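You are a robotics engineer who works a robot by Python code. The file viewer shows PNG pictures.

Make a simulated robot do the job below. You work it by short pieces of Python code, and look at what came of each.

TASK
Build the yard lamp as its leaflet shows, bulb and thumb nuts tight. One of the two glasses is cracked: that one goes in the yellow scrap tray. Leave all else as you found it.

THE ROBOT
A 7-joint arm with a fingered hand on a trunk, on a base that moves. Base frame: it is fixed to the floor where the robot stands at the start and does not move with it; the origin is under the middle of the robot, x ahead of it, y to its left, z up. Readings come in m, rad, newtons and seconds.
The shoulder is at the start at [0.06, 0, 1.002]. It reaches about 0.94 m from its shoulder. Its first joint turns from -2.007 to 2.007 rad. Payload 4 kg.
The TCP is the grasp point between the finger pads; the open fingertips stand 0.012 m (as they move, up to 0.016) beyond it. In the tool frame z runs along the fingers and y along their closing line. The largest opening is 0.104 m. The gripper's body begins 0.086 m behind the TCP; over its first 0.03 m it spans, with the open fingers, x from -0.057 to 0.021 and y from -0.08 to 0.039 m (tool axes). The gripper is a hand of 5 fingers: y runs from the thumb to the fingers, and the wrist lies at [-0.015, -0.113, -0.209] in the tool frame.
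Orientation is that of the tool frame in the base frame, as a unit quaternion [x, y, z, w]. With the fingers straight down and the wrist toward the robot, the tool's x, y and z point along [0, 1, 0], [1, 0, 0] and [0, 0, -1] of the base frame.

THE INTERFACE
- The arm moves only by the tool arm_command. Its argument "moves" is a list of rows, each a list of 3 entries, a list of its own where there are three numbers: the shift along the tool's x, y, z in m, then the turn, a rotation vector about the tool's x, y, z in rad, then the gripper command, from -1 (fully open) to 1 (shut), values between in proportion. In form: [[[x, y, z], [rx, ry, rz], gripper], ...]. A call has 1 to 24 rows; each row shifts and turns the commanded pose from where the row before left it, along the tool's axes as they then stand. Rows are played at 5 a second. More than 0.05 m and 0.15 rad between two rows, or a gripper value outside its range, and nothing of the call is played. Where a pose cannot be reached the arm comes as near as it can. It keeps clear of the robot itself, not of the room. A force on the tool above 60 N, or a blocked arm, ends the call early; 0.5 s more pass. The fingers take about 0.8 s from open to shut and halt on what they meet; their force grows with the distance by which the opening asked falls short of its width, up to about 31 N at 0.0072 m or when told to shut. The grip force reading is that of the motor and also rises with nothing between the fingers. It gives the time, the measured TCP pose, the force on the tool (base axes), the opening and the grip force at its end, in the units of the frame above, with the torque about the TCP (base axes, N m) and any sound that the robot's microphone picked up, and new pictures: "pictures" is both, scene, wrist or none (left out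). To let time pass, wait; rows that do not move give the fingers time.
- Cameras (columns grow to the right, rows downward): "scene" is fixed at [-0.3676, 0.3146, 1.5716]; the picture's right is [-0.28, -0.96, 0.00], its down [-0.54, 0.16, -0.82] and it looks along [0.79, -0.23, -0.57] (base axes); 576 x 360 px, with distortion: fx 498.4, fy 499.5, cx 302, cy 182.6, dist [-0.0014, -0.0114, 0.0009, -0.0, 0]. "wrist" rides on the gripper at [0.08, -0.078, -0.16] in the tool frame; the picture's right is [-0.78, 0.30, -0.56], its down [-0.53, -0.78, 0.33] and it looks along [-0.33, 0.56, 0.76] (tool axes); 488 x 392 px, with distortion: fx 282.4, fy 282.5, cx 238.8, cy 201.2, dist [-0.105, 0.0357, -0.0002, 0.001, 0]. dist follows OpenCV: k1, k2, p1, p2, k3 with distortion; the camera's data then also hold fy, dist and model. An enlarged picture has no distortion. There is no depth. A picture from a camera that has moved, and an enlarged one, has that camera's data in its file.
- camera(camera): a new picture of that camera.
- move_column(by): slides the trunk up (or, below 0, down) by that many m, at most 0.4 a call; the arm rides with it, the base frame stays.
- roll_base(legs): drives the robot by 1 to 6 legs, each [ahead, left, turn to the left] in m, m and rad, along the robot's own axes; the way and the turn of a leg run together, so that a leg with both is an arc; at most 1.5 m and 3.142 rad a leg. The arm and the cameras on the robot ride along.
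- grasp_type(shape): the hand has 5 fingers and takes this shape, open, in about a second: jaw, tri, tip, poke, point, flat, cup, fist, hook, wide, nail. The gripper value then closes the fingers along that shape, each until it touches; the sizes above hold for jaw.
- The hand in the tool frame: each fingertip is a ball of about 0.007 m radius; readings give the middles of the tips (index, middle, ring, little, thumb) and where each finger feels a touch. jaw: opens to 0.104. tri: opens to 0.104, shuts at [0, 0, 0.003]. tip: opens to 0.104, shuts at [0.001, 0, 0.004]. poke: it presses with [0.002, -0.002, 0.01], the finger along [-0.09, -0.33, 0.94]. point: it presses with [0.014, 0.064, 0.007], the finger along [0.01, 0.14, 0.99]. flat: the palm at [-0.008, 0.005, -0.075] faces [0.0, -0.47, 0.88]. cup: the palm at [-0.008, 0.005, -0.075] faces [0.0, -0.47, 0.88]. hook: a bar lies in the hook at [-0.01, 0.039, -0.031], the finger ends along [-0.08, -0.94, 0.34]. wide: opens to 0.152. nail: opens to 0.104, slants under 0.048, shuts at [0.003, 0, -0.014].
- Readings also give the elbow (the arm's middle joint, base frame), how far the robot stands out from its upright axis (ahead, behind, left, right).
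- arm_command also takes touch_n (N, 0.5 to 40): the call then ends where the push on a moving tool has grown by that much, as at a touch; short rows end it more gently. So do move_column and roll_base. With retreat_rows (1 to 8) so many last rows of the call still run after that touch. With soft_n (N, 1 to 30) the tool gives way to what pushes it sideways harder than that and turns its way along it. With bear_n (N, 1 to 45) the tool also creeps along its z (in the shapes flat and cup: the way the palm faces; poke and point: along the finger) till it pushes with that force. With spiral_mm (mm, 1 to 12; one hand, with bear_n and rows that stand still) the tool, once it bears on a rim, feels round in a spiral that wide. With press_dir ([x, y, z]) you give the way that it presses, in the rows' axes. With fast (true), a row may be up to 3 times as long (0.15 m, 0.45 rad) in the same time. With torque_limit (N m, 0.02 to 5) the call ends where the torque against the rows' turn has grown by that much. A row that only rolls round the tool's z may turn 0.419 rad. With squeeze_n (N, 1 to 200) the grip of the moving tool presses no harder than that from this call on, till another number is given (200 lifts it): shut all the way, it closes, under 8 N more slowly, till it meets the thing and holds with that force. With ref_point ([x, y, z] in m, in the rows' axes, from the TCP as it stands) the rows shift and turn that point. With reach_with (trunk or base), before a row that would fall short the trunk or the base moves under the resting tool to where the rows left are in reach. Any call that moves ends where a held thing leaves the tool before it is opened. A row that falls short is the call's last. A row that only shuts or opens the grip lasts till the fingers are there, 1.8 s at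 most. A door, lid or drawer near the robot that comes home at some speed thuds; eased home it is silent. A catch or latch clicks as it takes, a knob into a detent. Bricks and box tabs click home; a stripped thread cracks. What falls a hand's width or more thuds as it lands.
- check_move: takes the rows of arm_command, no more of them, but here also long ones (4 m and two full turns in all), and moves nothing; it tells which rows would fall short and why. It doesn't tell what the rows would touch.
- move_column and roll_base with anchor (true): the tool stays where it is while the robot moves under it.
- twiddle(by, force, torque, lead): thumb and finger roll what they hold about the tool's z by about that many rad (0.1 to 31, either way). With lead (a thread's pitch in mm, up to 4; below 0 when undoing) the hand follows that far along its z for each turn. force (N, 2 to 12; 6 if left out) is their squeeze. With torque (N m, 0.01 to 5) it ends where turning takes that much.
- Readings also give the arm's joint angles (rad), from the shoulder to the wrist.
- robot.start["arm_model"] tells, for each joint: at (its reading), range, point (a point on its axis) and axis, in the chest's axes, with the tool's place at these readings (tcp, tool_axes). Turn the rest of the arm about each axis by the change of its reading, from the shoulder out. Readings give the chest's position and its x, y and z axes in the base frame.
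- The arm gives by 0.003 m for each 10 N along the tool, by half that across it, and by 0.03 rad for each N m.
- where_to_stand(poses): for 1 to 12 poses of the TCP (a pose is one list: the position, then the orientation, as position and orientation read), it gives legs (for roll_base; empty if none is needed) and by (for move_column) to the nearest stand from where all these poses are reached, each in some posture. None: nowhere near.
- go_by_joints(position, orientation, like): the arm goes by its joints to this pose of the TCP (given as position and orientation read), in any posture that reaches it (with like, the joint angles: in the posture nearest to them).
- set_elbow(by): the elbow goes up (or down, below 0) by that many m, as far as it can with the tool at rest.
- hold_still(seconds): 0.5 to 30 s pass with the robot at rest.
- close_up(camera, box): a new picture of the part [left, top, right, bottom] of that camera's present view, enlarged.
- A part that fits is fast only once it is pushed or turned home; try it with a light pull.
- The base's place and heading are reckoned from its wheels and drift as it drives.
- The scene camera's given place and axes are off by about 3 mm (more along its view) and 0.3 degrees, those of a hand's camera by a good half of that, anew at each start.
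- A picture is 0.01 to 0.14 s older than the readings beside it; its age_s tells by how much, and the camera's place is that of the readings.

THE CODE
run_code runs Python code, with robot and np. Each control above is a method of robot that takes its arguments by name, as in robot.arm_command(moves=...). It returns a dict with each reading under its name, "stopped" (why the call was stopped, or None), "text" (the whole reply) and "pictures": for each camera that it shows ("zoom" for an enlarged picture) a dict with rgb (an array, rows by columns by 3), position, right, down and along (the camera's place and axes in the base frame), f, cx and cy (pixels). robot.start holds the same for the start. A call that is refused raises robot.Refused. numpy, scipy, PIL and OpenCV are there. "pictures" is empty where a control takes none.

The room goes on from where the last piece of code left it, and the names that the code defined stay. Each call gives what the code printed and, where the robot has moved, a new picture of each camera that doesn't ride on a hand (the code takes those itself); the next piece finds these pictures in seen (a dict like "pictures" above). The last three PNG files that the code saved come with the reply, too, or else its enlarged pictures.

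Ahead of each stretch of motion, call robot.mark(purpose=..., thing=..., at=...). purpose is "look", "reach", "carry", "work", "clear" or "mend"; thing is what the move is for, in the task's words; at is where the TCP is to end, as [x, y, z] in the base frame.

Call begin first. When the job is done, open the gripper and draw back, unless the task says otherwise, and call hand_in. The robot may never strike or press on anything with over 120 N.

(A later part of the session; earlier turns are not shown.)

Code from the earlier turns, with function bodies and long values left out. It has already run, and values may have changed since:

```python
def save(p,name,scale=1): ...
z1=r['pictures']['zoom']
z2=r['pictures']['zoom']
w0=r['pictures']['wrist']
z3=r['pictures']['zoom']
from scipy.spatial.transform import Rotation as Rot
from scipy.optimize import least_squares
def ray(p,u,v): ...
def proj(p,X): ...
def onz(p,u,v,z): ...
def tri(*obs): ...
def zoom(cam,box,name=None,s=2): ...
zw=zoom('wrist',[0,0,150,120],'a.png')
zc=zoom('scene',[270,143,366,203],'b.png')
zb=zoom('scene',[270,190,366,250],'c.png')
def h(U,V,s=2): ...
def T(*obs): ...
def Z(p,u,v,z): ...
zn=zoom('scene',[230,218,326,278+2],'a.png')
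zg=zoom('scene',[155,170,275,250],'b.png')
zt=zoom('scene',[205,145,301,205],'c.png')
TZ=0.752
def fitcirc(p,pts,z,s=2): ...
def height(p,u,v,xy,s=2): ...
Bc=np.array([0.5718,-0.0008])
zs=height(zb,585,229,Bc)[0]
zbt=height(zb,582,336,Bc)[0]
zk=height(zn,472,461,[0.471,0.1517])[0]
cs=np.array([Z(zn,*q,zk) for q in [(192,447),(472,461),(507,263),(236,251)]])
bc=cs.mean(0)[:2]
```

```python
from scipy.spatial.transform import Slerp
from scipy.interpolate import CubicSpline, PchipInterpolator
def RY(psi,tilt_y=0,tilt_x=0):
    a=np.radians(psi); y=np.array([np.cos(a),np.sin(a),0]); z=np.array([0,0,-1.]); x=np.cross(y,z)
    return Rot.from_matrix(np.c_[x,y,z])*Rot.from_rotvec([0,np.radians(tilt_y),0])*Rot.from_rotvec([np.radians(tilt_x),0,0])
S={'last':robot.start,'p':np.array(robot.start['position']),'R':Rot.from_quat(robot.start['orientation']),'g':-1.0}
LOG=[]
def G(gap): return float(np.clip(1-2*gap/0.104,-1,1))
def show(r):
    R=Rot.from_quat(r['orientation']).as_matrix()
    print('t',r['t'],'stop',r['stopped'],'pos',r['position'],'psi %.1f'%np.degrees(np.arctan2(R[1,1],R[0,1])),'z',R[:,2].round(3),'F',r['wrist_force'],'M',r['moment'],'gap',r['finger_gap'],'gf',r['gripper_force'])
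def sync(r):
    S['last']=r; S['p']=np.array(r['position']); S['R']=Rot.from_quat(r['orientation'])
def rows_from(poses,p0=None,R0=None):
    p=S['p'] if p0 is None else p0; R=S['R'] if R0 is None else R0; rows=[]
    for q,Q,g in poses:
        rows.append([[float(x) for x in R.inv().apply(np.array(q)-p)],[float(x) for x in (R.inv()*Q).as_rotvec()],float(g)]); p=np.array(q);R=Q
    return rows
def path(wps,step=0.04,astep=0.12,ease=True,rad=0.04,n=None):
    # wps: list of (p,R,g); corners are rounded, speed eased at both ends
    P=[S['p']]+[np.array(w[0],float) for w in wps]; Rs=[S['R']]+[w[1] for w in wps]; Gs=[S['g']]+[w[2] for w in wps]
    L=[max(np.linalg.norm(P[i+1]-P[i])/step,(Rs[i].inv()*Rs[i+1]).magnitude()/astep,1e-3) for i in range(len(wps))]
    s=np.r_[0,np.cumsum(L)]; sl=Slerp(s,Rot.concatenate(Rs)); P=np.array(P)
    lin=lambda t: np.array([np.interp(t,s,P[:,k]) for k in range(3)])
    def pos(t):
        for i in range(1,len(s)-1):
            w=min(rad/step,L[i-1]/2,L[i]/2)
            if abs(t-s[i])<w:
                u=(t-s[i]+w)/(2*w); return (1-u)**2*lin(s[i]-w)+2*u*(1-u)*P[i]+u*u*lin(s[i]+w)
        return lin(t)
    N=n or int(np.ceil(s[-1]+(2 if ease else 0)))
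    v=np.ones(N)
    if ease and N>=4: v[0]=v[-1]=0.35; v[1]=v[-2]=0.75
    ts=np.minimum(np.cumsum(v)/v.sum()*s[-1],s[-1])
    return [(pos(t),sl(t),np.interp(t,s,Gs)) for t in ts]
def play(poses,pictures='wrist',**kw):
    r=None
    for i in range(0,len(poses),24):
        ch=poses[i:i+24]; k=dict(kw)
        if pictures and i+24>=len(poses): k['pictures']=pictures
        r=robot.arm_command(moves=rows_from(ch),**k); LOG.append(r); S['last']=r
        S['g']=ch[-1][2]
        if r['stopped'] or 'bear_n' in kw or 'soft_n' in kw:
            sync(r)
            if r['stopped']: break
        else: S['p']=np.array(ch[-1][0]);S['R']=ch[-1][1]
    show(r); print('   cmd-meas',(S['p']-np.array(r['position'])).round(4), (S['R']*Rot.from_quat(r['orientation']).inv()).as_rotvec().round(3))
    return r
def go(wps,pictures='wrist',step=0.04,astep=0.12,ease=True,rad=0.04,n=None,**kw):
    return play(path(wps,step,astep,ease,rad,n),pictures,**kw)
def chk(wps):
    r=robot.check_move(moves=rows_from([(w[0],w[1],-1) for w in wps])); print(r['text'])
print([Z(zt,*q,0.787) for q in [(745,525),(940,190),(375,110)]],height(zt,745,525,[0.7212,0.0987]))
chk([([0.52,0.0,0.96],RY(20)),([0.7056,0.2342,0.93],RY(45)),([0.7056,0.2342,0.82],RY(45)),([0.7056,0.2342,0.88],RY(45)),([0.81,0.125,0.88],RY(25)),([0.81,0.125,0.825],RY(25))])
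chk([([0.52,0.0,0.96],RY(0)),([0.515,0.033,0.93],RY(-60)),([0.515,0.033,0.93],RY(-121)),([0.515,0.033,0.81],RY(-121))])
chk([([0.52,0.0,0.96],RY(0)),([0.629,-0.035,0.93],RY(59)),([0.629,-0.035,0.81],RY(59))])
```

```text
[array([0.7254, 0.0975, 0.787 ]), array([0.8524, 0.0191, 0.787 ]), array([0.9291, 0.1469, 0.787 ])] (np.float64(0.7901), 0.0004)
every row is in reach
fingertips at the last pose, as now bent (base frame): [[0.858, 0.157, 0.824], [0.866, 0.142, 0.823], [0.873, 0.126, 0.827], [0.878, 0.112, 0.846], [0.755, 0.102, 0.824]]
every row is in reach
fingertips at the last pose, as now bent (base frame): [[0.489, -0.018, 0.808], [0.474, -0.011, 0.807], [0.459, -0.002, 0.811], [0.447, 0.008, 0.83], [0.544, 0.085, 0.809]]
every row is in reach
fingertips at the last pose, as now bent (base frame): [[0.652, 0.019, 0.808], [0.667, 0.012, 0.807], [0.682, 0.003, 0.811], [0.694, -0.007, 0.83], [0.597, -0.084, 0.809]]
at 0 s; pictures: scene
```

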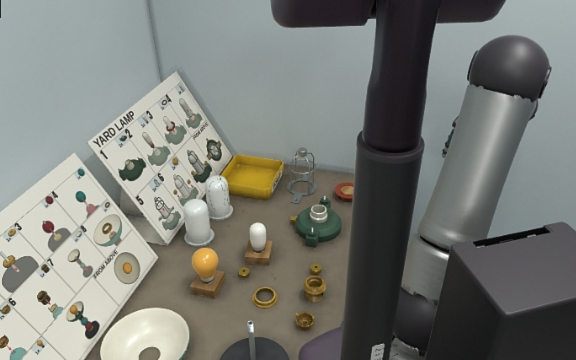

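```python
robot.mark(purpose='reach',thing='cracked glass',at=[0.704,0.232,0.82])
r=robot.grasp_type(shape='tri'); show(r); print(r['fingertips'])
r=go([([0.555,-0.14,0.935],RY(15),-1)])
wA=r['pictures']['wrist']; rA=r; save(wA,'a.png',2); print(r['text'])
```

```text
t 0.9 stop None pos [0.4858, -0.3264, 0.9337] psi -0.1 z [-0.003  0.    -1.   ] F [0.1, -0.2, -0.6] M [0.0, 0.02, 0.0] gap 0.1018 gf 0.1
[[0.0087, 0.0581, 0.0022], [-0.0093, 0.0596, 0.0037], [-0.0249, -0.008, -0.0503], [-0.0381, -0.0078, -0.0555], [0.0, -0.0588, 0.0018]]
t 3.5 stop None pos [0.5535, -0.1381, 0.9357] psi 15.0 z [ 0.001  0.002 -1.   ] F [0.4, 0.1, 0.7] M [0.01, 0.01, -0.01] gap 0.1018 gf 0.2
   cmd-meas [ 0.0015 -0.0019 -0.0007] [-0.002  0.001 -0.   ]
t: 3.5
position: [0.5535, -0.1381, 0.9357]
orientation: [0.609, 0.794, 0.001, 0.0]
wrist_force: [0.4, 0.1, 0.7]
moment: [0.01, 0.01, -0.01]
finger_gap: 0.1018
gripper_force: 0.2
shape: tri
fingertips: [[0.0087, 0.0581, 0.0022], [-0.0093, 0.0596, 0.0037], [-0.0253, -0.0076, -0.0551], [-0.0369, -0.0085, -0.0616], [0.0005, -0.0596, 0.0023]]
joint angles: [0.616, 0.382, 0.218, 1.744, 0.599, 0.586, -1.127]
elbow: [0.1663, -0.0747, 1.3269]
joints allow a turn about the tool's z of: [3.316, -2.269]
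trunk travel left (down, up): [-0.582, 0.408]
robot x, y, heading: [0.0008, -0.0006, 0.0]
stands out: [0.632, 0.276, 0.276, 0.276]
chest position: [0.0003, -0.0014, 1.0013]
chest axes: [[1.0, 0.0, -0.0012], [0.0, 1.0, 0.0], [0.0012, 0.0, 1.0]]
at 3 s; pictures: scene, a.png
```

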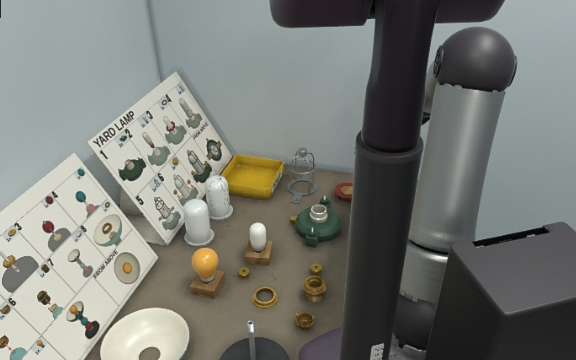

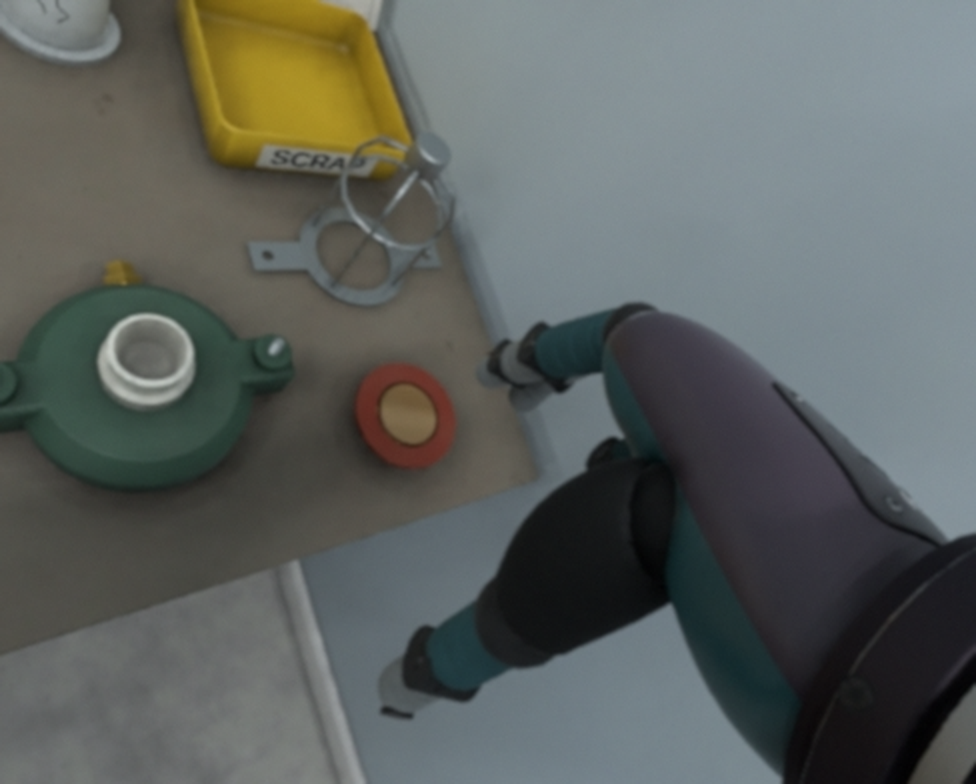

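```python
def camrel(r,p):
    R=Rot.from_quat(r['orientation']); return R.inv().apply(p['position']-np.array(r['position'])), R.inv().apply(np.array([p['right'],p['down'],p['along']]))
print(camrel(robot.start,w0)); print(camrel(rA,wA))
A1=zoom('wrist',[0,125,160,253],'a.png')
A2=zoom('wrist',[110,55,240,160],'b.png')
A3=zoom('wrist',[160,160,260,240],'c.png')
```

```text
(array([ 0.0805, -0.0781, -0.1587]), array([[-0.7759,  0.2976, -0.5564],
       [-0.5363, -0.7755,  0.3332],
       [-0.3323,  0.5568,  0.7612]]))
(array([ 0.0805, -0.0759, -0.1587]), array([[-0.7745,  0.2947, -0.5598],
       [-0.5356, -0.7764,  0.3324],
       [-0.3365,  0.5572,  0.7591]]))
at 3 s; pictures: a.png, b.png, c.png
```

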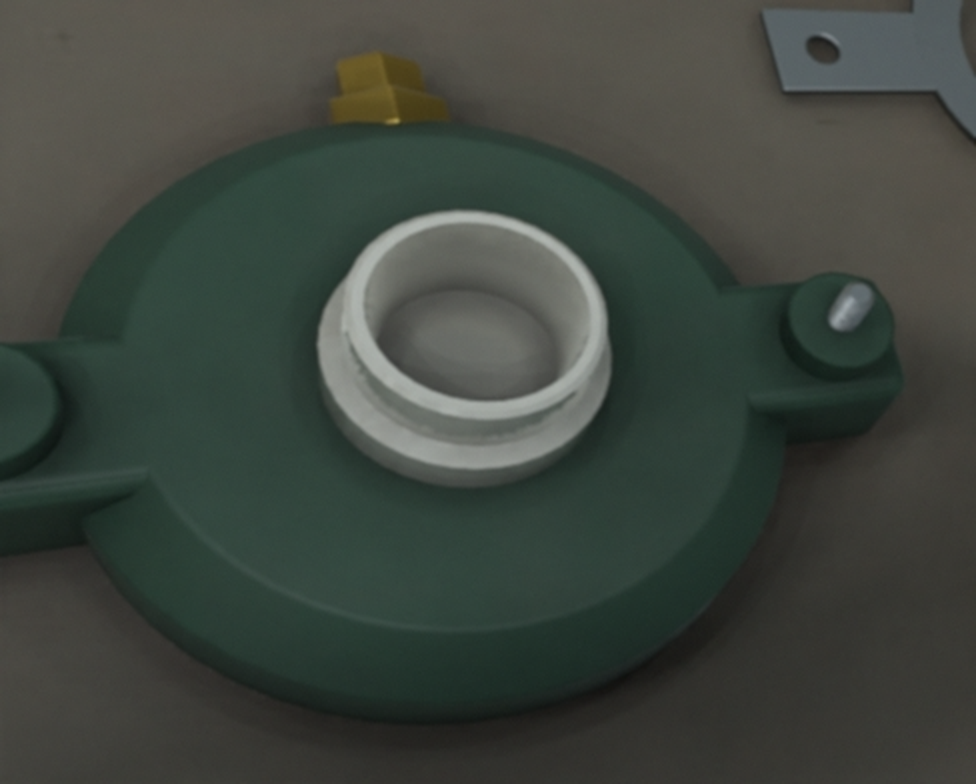

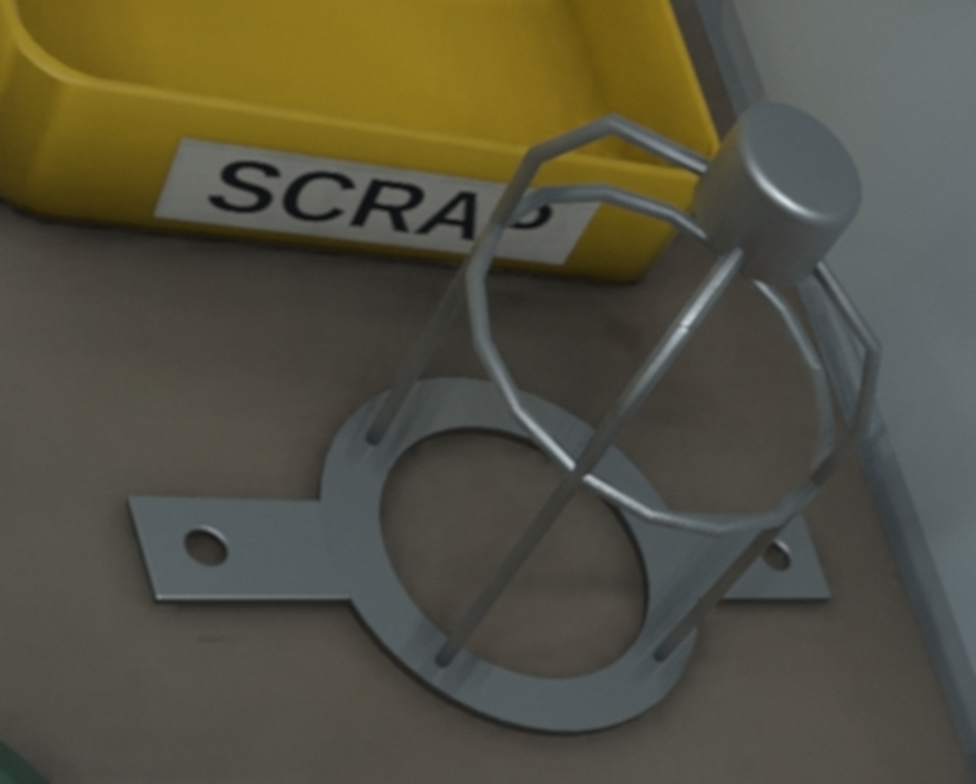

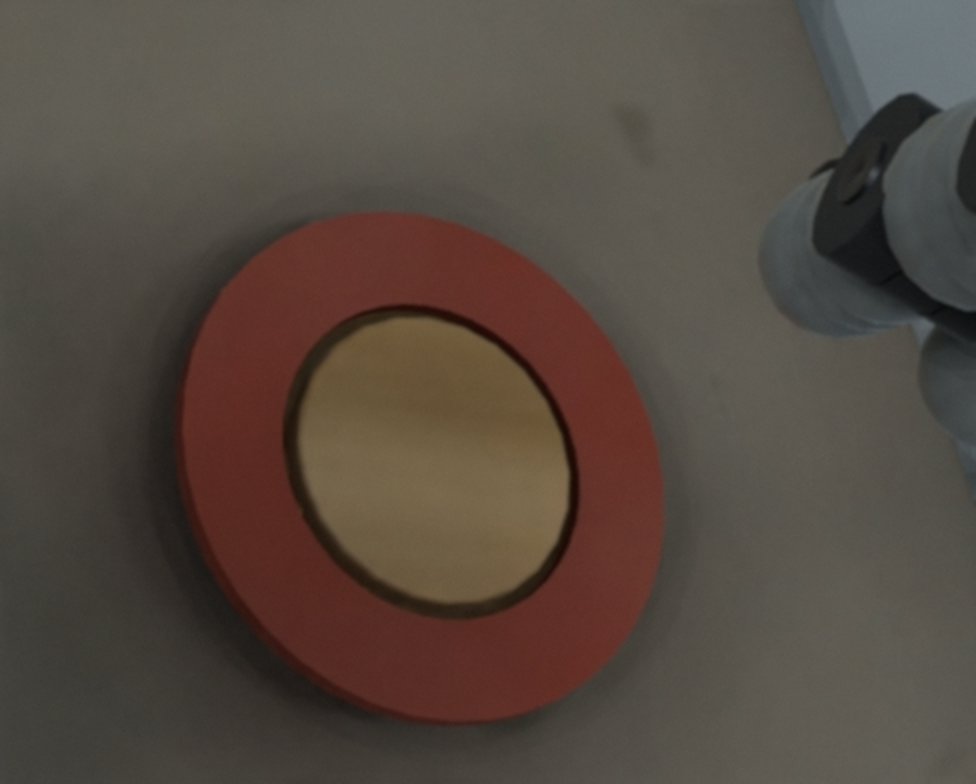

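```python
r=go([([0.625,0.075,0.935],RY(35),G(0.095))])
wB=r['pictures']['wrist']; rB=r; save(wB,'a.png',2); print(camrel(rB,wB))
```

```text
t 5.5 stop None pos [0.6237, 0.0775, 0.9359] psi 35.3 z [-0.    -0.004 -1.   ] F [0.3, 0.0, 0.4] M [-0.03, 0.02, 0.0] gap 0.0965 gf 0.1
   cmd-meas [ 0.0013 -0.0025 -0.0009] [ 0.004 -0.    -0.006]
(array([ 0.0796, -0.0782, -0.1603]), array([[-0.778 ,  0.2942, -0.5551],
       [-0.5327, -0.7773,  0.3348],
       [-0.3329,  0.5561,  0.7614]]))
at 6 s; pictures: scene, a.png
```

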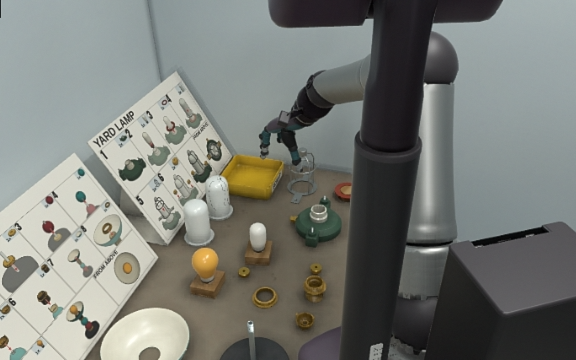

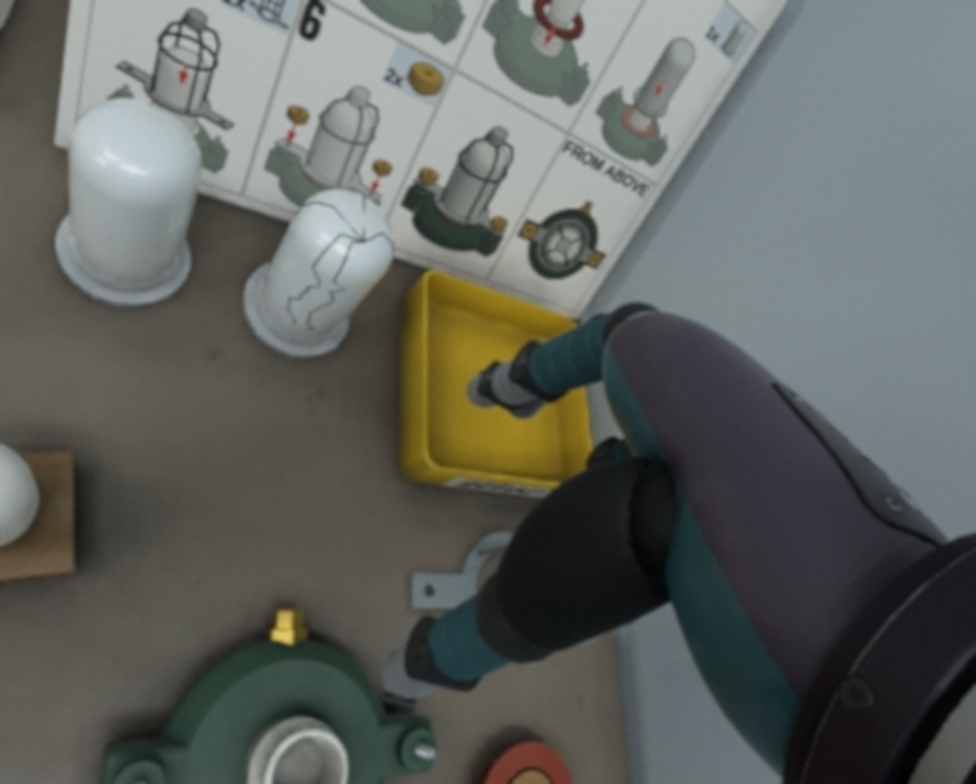

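```python
B1=zoom('wrist',[15,40,205,190],'a.png')
B2=zoom('wrist',[130,280,290,392],'b.png')
B3=zoom('scene',[235,105,335,175],'c.png')
print(rB['fingertips'])
```

```text
[[0.0082, 0.0502, 0.0053], [-0.0087, 0.0556, 0.0037], [-0.0253, -0.0076, -0.0551], [-0.0369, -0.0085, -0.0616], [0.0002, -0.0561, 0.0026]]
at 6 s; pictures: a.png, b.png, c.png
```

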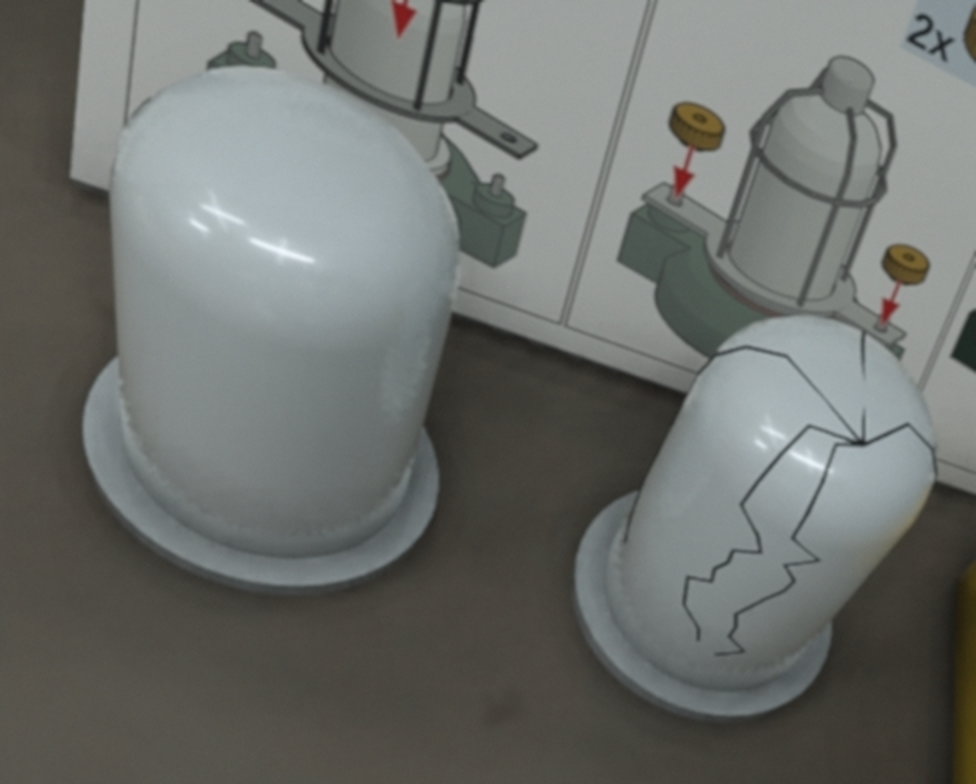

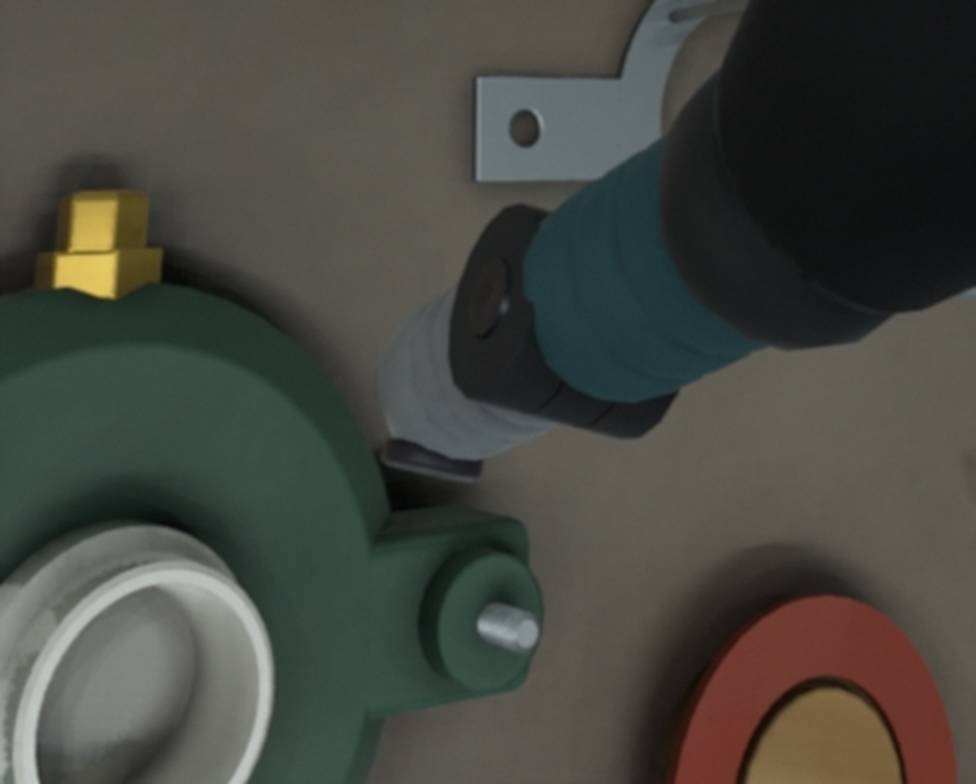

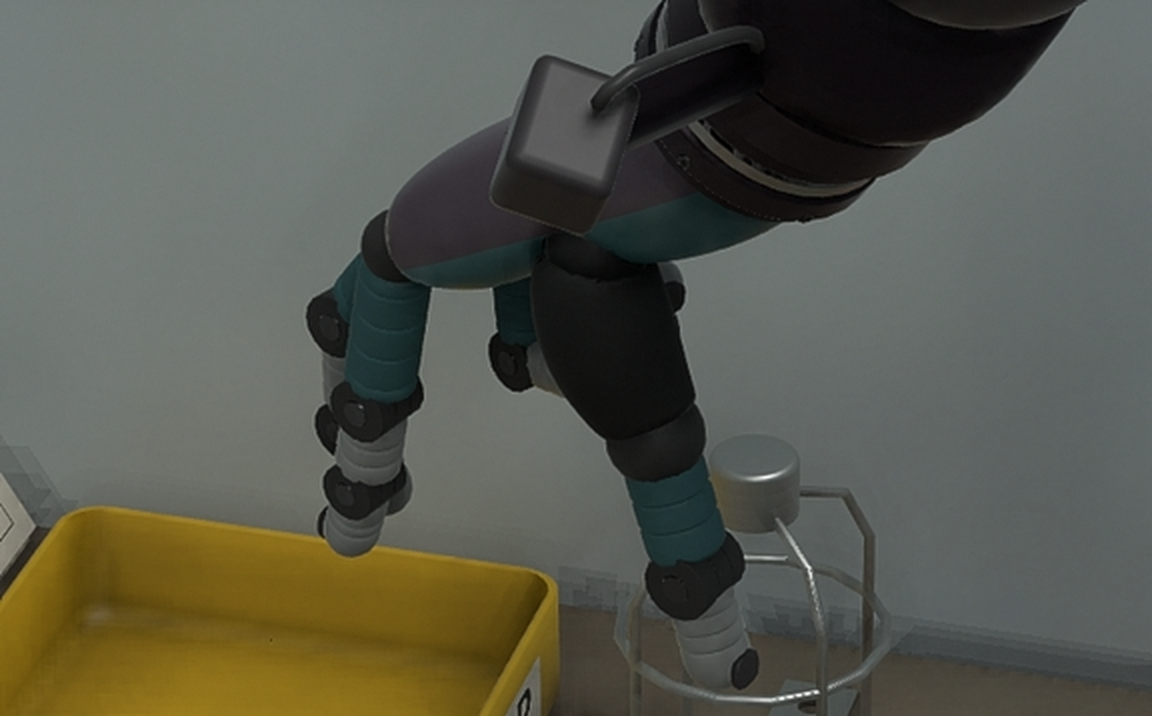

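```python
VIEW={}  # id(pic)-> view key
def reg(key,*ps):
    for p in ps: p['view']=key
reg('S',z1,z2,z3,zc,zb,zn,zg,zt,B3); reg('w0',w0,zw); reg('A',wA,A1,A2,A3); reg('B',wB,B1,B2)
RD={'w0':robot.start,'A':rA,'B':rB}
PTS={
'hole':[(zc,310,678),(A2,206,546),(A1,823,49),(B2,527,128)],
'tabL':[(zb,251,145),(A2,129,496),(B2,477,76),(A1,763,10)],
'tabR':[(zb,343,158),(A2,157,598),(B2,476,181),(A1,785,91)],
'junc':[(zc,386,622),(zw,105,50),(A2,352,598)],
'juncL':[(zb,296,49),(A2,321,500),(B2,621,78)],
'farR':[(zw,671,95),(A2,830,597)],
'wf1':[(zw,226,117),(zc,464,594),(A2,443,661)],
'wf2':[(zw,484,131),(zc,516,474),(A2,659,656)],
'studF':[(zb,655,72),(A1,860,293),(B2,527,633)],
'sock':[(zb,585,229),(A1,475,313)],
'peg':[(zc,934,560),(zw,573,482),(A3,433,457)],
'crack':[(zg,628,78),(zt,190,401),(B1,863,442)],
'cr1':[(zg,584,360),(B1,626,541)],
'cr2':[(zg,686,329),(B1,698,640)],
'cr3':[(zg,697,327),(B1,716,654)],
'spot':[(zc,768,438),(zw,743,338),(A3,634,127)],
'knob':[(zc,388,79),(A2,803,160)],
}
FIX=[] # (pic,u,v,view,tool point,sigma m)
FIX+= [(B3,350,530,'B',rB['fingertips'][0],0.0015),(B3,712,660,'B',rB['fingertips'][4],0.0015)]
CAMP=np.array([0.08,-0.078,-0.16]); CAMR=None
def camM(p): return np.c_[p['right'],p['down'],p['along']]
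CAL={'S':np.zeros(6),'W':np.zeros(6),'V':{}}
def cor(p,cal=None):
    cal=cal or CAL; q=dict(p); M=camM(p); o=np.array(p['position'],float)
    isS=np.linalg.norm(o-[-0.3676,0.3146,1.5716])<0.01
    c=cal['S'] if isS else cal['W']
    o=o+M@c[:3]; M=M@Rot.from_rotvec(c[3:]).as_matrix()
    v=cal['V'].get(p.get('view'))
    if v is not None: o=o+v[:3]; M=Rot.from_rotvec(v[3:]).as_matrix()@M
    q['position']=o; q['right'],q['down'],q['along']=M.T; return q
def BA(sv=0.0006,sr=0.0015,verbose=True):
    names=list(PTS); views=sorted({o[0]['view'] for n in names for o in PTS[n]}-{'S'})
    X0=np.array([T(*PTS[n])[0] for n in names]).ravel()
    def unpack(x): return {'S':x[:6],'W':x[6:12],'V':{v:x[12+6*i:18+6*i] for i,v in enumerate(views)}}, x[12+6*len(views):].reshape(-1,3)
    def res(x,det=False):
        cal,X=unpack(x); out=[]; cache={}; D=[]
        def cc(p):
            if id(p) not in cache: cache[id(p)]=cor(p,cal)
            return cache[id(p)]
        for n,Xi in zip(names,X):
            for p,u,v in PTS[n]:
                e=(proj(cc(p),Xi)[0]-np.array(h(u,v))); out+=list(e/1.0); D.append((n,p['view'],e.round(1)))
        for p,u,v,vw,tp,sg in FIX:
            r=RD[vw]; Xi=np.array(r['position'])+Rot.from_quat(r['orientation']).apply(tp); q=cc(p)
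            e=(proj(q,Xi)[0]-np.array(h(u,v)))*np.linalg.norm(Xi-q['position'])/q['f']; out+=list(e/sg); D.append(('fix',vw,e.round(4)))
        out+=list(cal['S']/np.r_[.003,.003,.005,[.005]*3])+list(cal['W']/np.r_[[.0017]*3,[.003]*3])
        for v in views: out+=list(cal['V'][v]/np.r_[[sv]*3,[sr]*3])
        return D if det else np.array(out)
    s=least_squares(res,np.r_[np.zeros(12+6*len(views)),X0],loss='soft_l1',f_scale=2,x_scale=0.001)
    cal,X=unpack(s.x); CAL.update(cal)
    if verbose:
        print('cost',s.cost,'S',cal['S'],'W',cal['W'])
        for v in views: print(v,cal['V'][v])
        print([d for d in res(s.x,True) if d[0]=='fix' or np.abs(d[2]).max()>1.5])
    return dict(zip(names,X))
XP=BA()
for k,v in XP.items(): print(k,v)
```

```text
cost 5.5380060273944105 S [ 0.0016 -0.0008 -0.0008 -0.0008  0.0023 -0.0007] W [-0.0002 -0.0006 -0.0001  0.0007  0.0005  0.0018]
A [-0.0005 -0.     -0.0001 -0.      0.0011  0.0001]
B [ 0.0002  0.0001 -0.      0.     -0.0004 -0.    ]
w0 [ 0.0003  0.      0.0002  0.0002 -0.0011 -0.0003]
[('fix', 'B', array([-0.0006,  0.0003])), ('fix', 'B', array([ 0.0006, -0.0006]))]
hole [0.6882 0.0217 0.7605]
tabL [0.6842 0.0371 0.7589]
tabR [0.6724 0.0185 0.7596]
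junc [ 0.7046 -0.0012  0.7605]
juncL [0.7162 0.0177 0.7597]
farR [ 0.8056 -0.0627  0.7606]
wf1 [ 0.7099 -0.0216  0.7605]
wf2 [ 0.7542 -0.048   0.7602]
studF [ 0.6194 -0.0369  0.8101]
sock [ 0.5616 -0.0023  0.8169]
peg [ 0.6683 -0.1213  0.7792]
crack [0.6929 0.2174 0.8642]
cr1 [0.6691 0.2409 0.7865]
cr2 [0.6744 0.2103 0.787 ]
cr3 [0.679  0.2066 0.7836]
spot [ 0.7559 -0.1124  0.7575]
knob [ 0.7444 -0.0128  0.8819]
at 6 s; pictures: none, as the robot has not moved
```

```python
def circ3(obs,z0=None,r0=None,fixz=False,s=2):
    # horizontal circle from edge points in several views
    R_=[(ray(cor(p),*h(u,v,s))) for p,pts in obs for u,v in pts]
    O=np.array([a for a,b in R_]);D=np.array([b for a,b in R_])
    def res(x):
        z=z0 if fixz else x[2]; P=O+D*((z-O[:,2])/D[:,2])[:,None]
        return np.r_[np.linalg.norm(P[:,:2]-x[:2],axis=1)-(r0 or x[3]),1e-4*(x[2]-z0),1e-6*x[3]]
    P=O+D*((z0-O[:,2])/D[:,2])[:,None]
    sol=least_squares(res,np.r_[P[:,:2].mean(0),z0,0.02],x_scale=0.001); return sol.x.round(4),round(float(np.std(sol.fun)),5)
gS=(zg,[(301,605),(330,652),(420,676),(500,660),(555,615),(568,575),(545,530),(318,565)])
gB=(B1,[(112,358),(83,425),(110,490),(200,562),(300,585),(390,562),(438,485),(425,432)])
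cS=(zg,[(530,428),(600,440),(680,422),(725,390),(738,355),(712,312)])
cB=(B1,[(635,493),(590,525),(576,580),(600,648),(660,698),(730,714),(800,690),(831,630)])
for o in ([gS,gB],[cS,cB]): print(circ3(o,0.762),circ3(o[:1],0.762,fixz=True),circ3(o[1:],0.762,fixz=True))
AM=robot.start['arm_model']
def FK(r=None,q=None):
    q=np.array(r['joint angles']) if q is None else q
    p=np.array(AM['tcp']); M=np.array(AM['tool_axes']).T
    for i in range(6,-1,-1):
        R=Rot.from_rotvec(np.array(AM['axis'][i])/np.linalg.norm(AM['axis'][i])*(q[i]-AM['at'][i])).as_matrix(); c=np.array(AM['point'][i])
        p=c+R@(p-c); M=R@M
    if r is not None:
        C=np.array(r['chest axes']).T; p=np.array(r['chest position'])+C@p; M=C@M
    return p,M
for k,p in (('w0',w0),('A',wA),('B',wB)):
    P,M=FK(RD[k]); print(k,P,RD[k]['position'],M.T@(p['position']-P),(M.T@camM(p))[:,2])
```

```text
(array([0.6083, 0.2927, 0.7627, 0.0362]), 0.00041) (array([0.6091, 0.2925, 0.762 , 0.0363]), 0.00032) (array([0.6087, 0.2934, 0.762 , 0.0362]), 0.00037)
(array([0.6963, 0.2304, 0.7624, 0.0362]), 0.00024) (array([0.697 , 0.2304, 0.762 , 0.0364]), 0.00019) (array([0.6965, 0.2305, 0.762 , 0.0362]), 0.00023)
w0 [ 0.4841 -0.3267  0.9338] [0.4858, -0.3263, 0.9335] [ 0.0811 -0.0759 -0.1585] [-0.3339  0.5543  0.7624]
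A [ 0.5522 -0.1391  0.936 ] [0.5535, -0.1381, 0.9357] [ 0.0806 -0.0741 -0.1589] [-0.3336  0.5554  0.7617]
B [0.6223 0.0773 0.9371] [0.6237, 0.0775, 0.9359] [ 0.0793 -0.0769 -0.159 ] [-0.3342  0.5558  0.7612]
at 6 s; pictures: none, as the robot has not moved
```

```python
S['p']=S['p']-np.array([0.0014,-0.0018,-0.0008])
CG=np.array([0.6965,0.2304])
r=go([([*CG,0.925],RY(42),G(0.088)),([*CG,0.83],RY(42),G(0.085))],rad=0.03)
wC=r['pictures']['wrist']; rC=r; save(wC,'a.png',2); print(r['fingertips'])
C1=zoom('scene',[175,135,285,225],'b.png')
```

```text
t 7.8 stop None pos [0.6966, 0.2314, 0.8277] psi 42.2 z [-0.002 -0.004 -1.   ] F [0.1, -0.1, -0.3] M [0.01, -0.02, -0.02] gap 0.0851 gf 0.1
   cmd-meas [-0.0001 -0.001   0.0023] [ 0.004 -0.002 -0.004]
[[0.0078, 0.0498, 0.0037], [-0.009, 0.0487, 0.0048], [-0.0253, -0.0076, -0.0551], [-0.0369, -0.0085, -0.0616], [0.0001, -0.0506, 0.0036]]
at 8 s; pictures: scene, a.png, b.png
```

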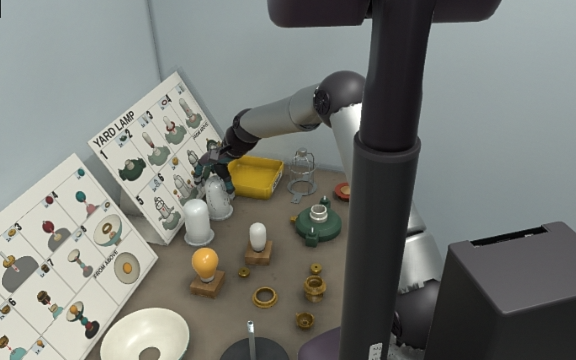

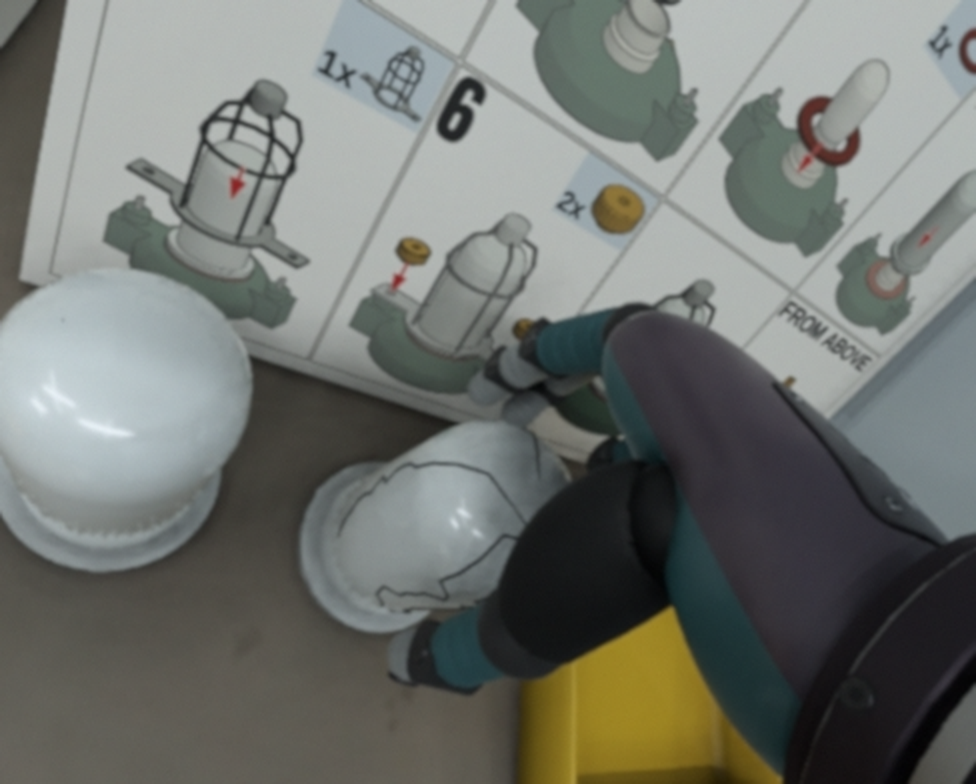

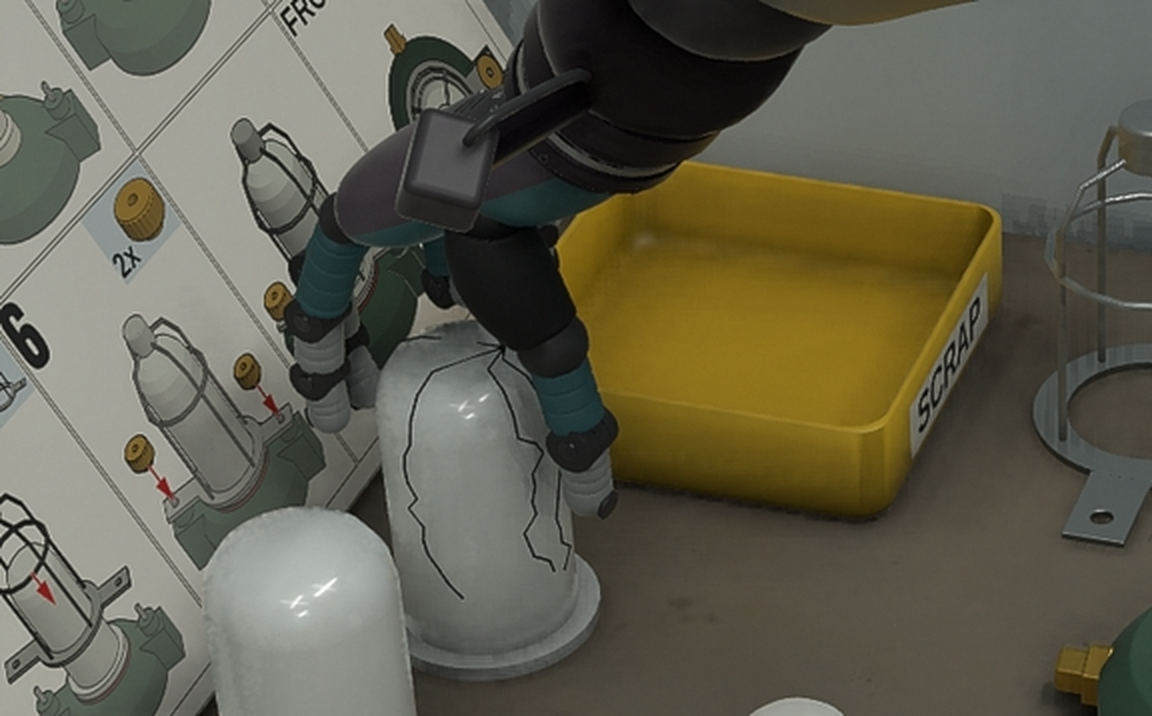

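```python
C2=zoom('wrist',[130,170,300,340],'a.png')
reg('C',wC,C2); reg('S',C1); RD['C']=rC
print(circ3([(C2,[])]+[(wC,[(378,463),(320,488),(301,545),(320,600),(375,631)])],0.7624,r0=0.0362,fixz=True))
r=play([(S['p'],S['R'],1.0)],squeeze_n=10); print(r['text'])
save(r['pictures']['wrist'],'b.png',2)
```

```text
(array([ 0.6946,  0.2283,  0.7624, -0.    ]), 0.00018)
t 10.3 stop None pos [0.6966, 0.2312, 0.8272] psi 42.2 z [-0.002 -0.004 -1.   ] F [0.4, 0.2, 0.1] M [0.0, 0.02, 0.03] gap 0.0487 gf 9.9
   cmd-meas [-0.0001 -0.0008  0.0028] [ 0.004 -0.002 -0.004]
t: 10.3
position: [0.6966, 0.2312, 0.8272]
orientation: [0.405, 0.914, -0.002, 0.0]
wrist_force: [0.4, 0.2, 0.1]
mean force: [0.07, -0.09, 0.25]
moment: [0.0, 0.02, 0.03]
finger_gap: 0.0487
gripper_force: 9.9
shape: tri
fingertips: [[0.0085, 0.0283, 0.0039], [-0.0096, 0.0272, 0.004], [-0.0252, -0.0074, -0.0617], [-0.0361, -0.0072, -0.0669], [0.0001, -0.0384, 0.0027]]
touch: [[0.0076, 0.0241, 0.0039], [-0.0069, 0.0223, 0.004], -, -, [0.0003, -0.0329, 0.0022]]
joint angles: [-0.115, 0.922, 0.239, 1.192, 0.255, 0.487, -0.721]
elbow: [0.3365, 0.0312, 1.2158]
joints allow a turn about the tool's z of: [2.094, -1.047]
trunk travel left (down, up): [-0.582, 0.408]
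robot x, y, heading: [0.0008, -0.0006, 0.0]
stands out: [0.755, 0.276, 0.281, 0.276]
chest position: [0.0028, 0.001, 1.0017]
chest axes: [[1.0, 0.0, -0.0022], [0.0, 1.0, -0.0011], [0.0022, 0.0011, 1.0]]
at 10 s; pictures: scene, a.png, b.png
```

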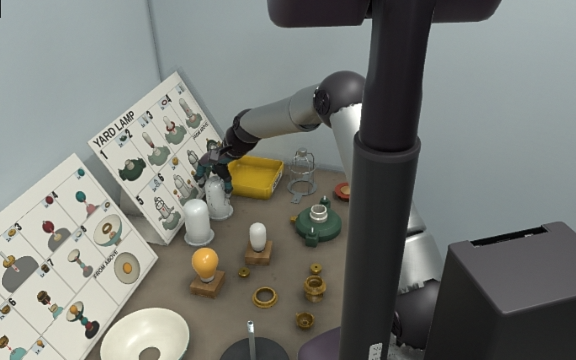

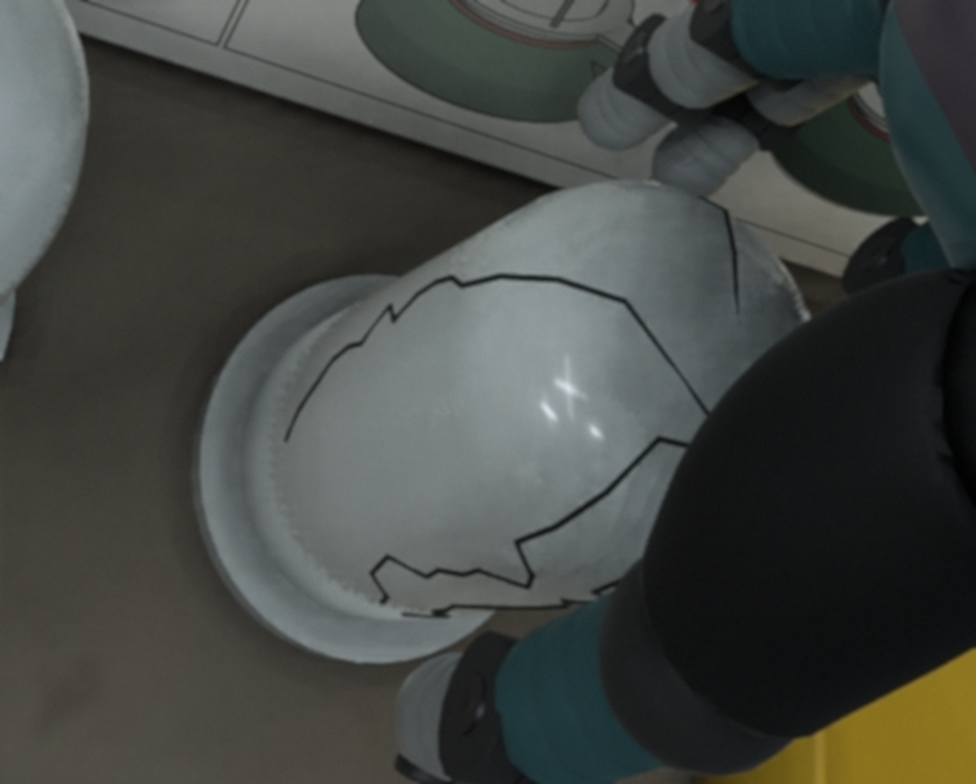

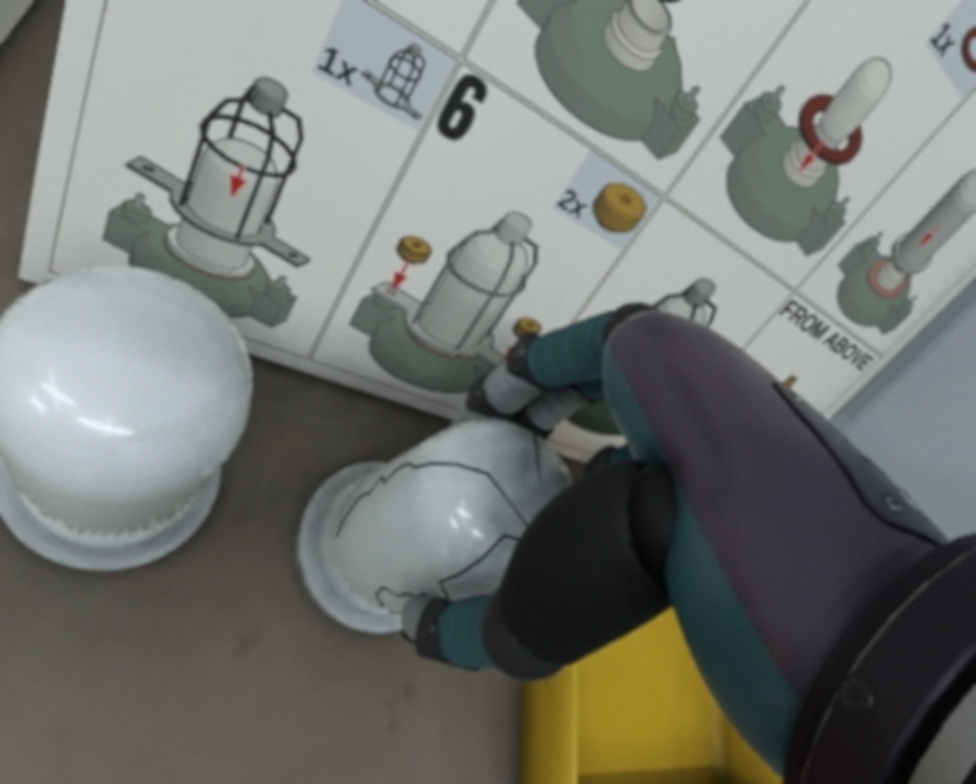

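```python
rC2=r
robot.mark(purpose='carry',thing='cracked glass',at=[0.808,0.122,0.832])
TP=np.array([0.808,0.122])
r=go([([*CG,0.893],RY(42),1),([*TP,0.893],RY(25),1),([*TP,0.845],RY(25),1)],step=0.03,rad=0.02)
wD=r['pictures']['wrist']; rD=r; save(wD,'a.png',2); print(r['fingertips'],r.get('touch'))
D1=zoom('scene',[200,120,310,210],'b.png')
```

```text
t 13.0 stop None pos [0.8065, 0.1227, 0.8457] psi 25.2 z [-0.004 -0.002 -1.   ] F [-0.7, 0.0, -2.1] M [-0.05, -0.01, -0.03] gap 0.0489 gf 10.4
   cmd-meas [ 0.0015 -0.0007 -0.0007] [ 0.002 -0.004 -0.003]
[[0.0085, 0.0283, 0.0039], [-0.0096, 0.0272, 0.004], [-0.0251, -0.0045, -0.0664], [-0.0368, -0.0058, -0.0712], [0.0001, -0.0384, 0.0027]] [[0.0084, 0.0228, 0.0034], [-0.0067, 0.0228, 0.0038], None, None, [0.0009, -0.033, 0.0032]]
at 13 s; pictures: scene, a.png, b.png
```

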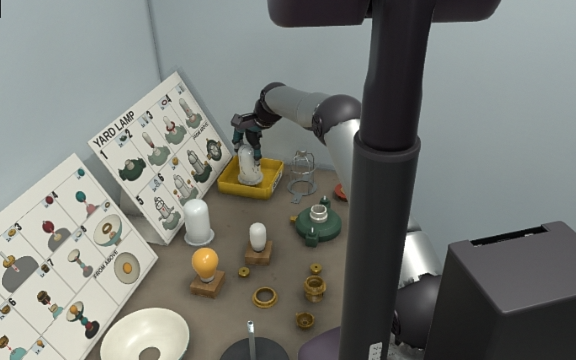

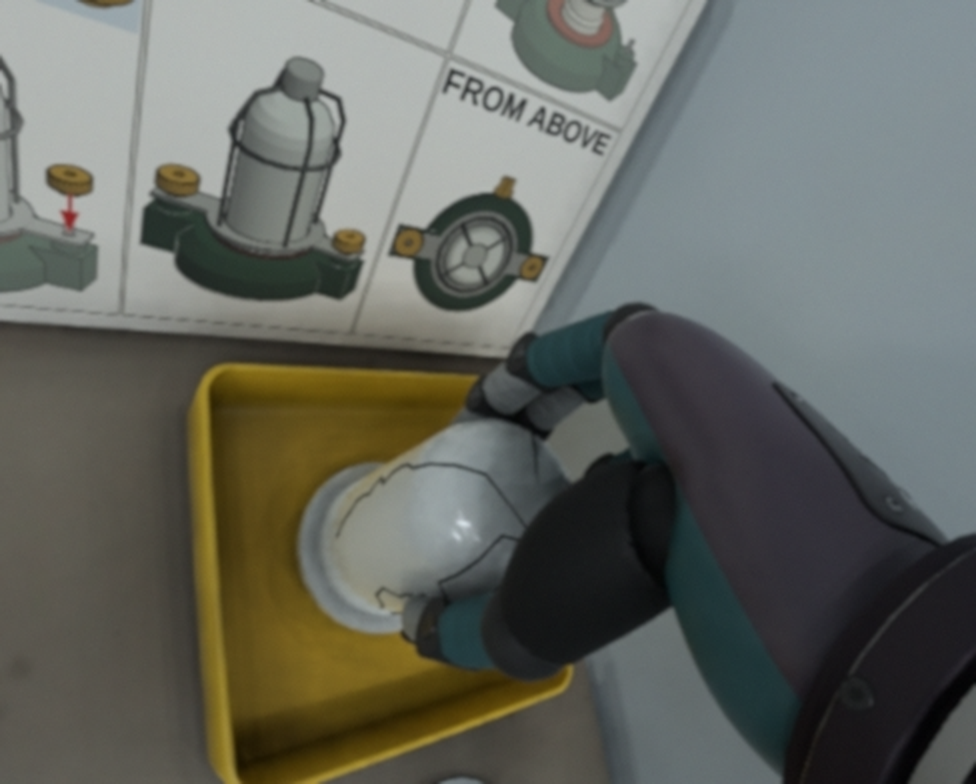

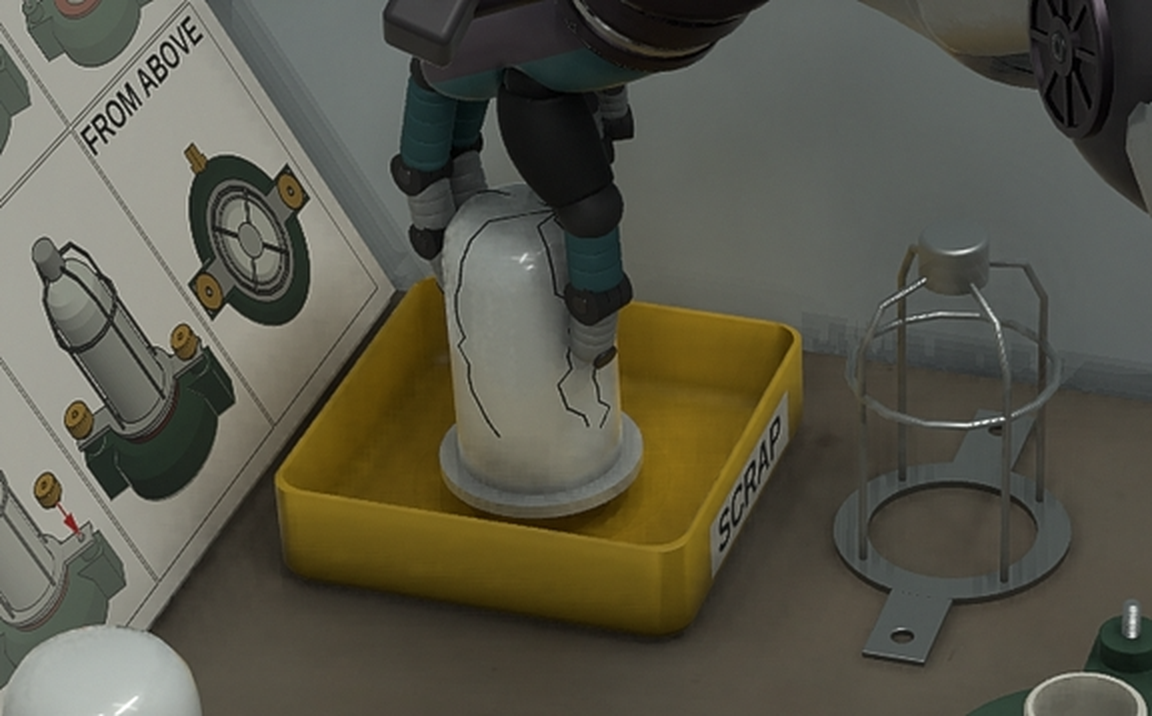

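```python
r=go([([*TP,0.824],RY(25),1)],step=0.003,ease=False,touch_n=2.5); print(r['text'][:300])
```

```text
t 15.0 stop stopped in row 7: the force on the tool changed by as much as was asked; the commanded pose now lies on the row's line, as far along as the tool got pos [0.808, 0.1223, 0.8321] psi 25.2 z [-0.004 -0.002 -1.   ] F [0.3, 0.1, -0.7] M [0.01, -0.01, -0.01] gap 0.0481 gf 10.4
   cmd-meas [0. 0. 0.] [0. 0. 0.]
t: 15.0
position: [0.808, 0.1223, 0.8321]
orientation: [0.536, 0.844, -0.002, -0.001]
wrist_force: [0.3, 0.1, -0.7]
moment: [0.01, -0.01, -0.01]
finger_gap: 0.0481
gripper_force: 10.4
shape: tri
fingertips: [[0.0085, 0.0283, 0.0039], [-0.0096, 0.0272, 0.004], [-0.0251, -0.0045, -0.0664], [-0.0368, -
at 15 s; pictures: scene
```

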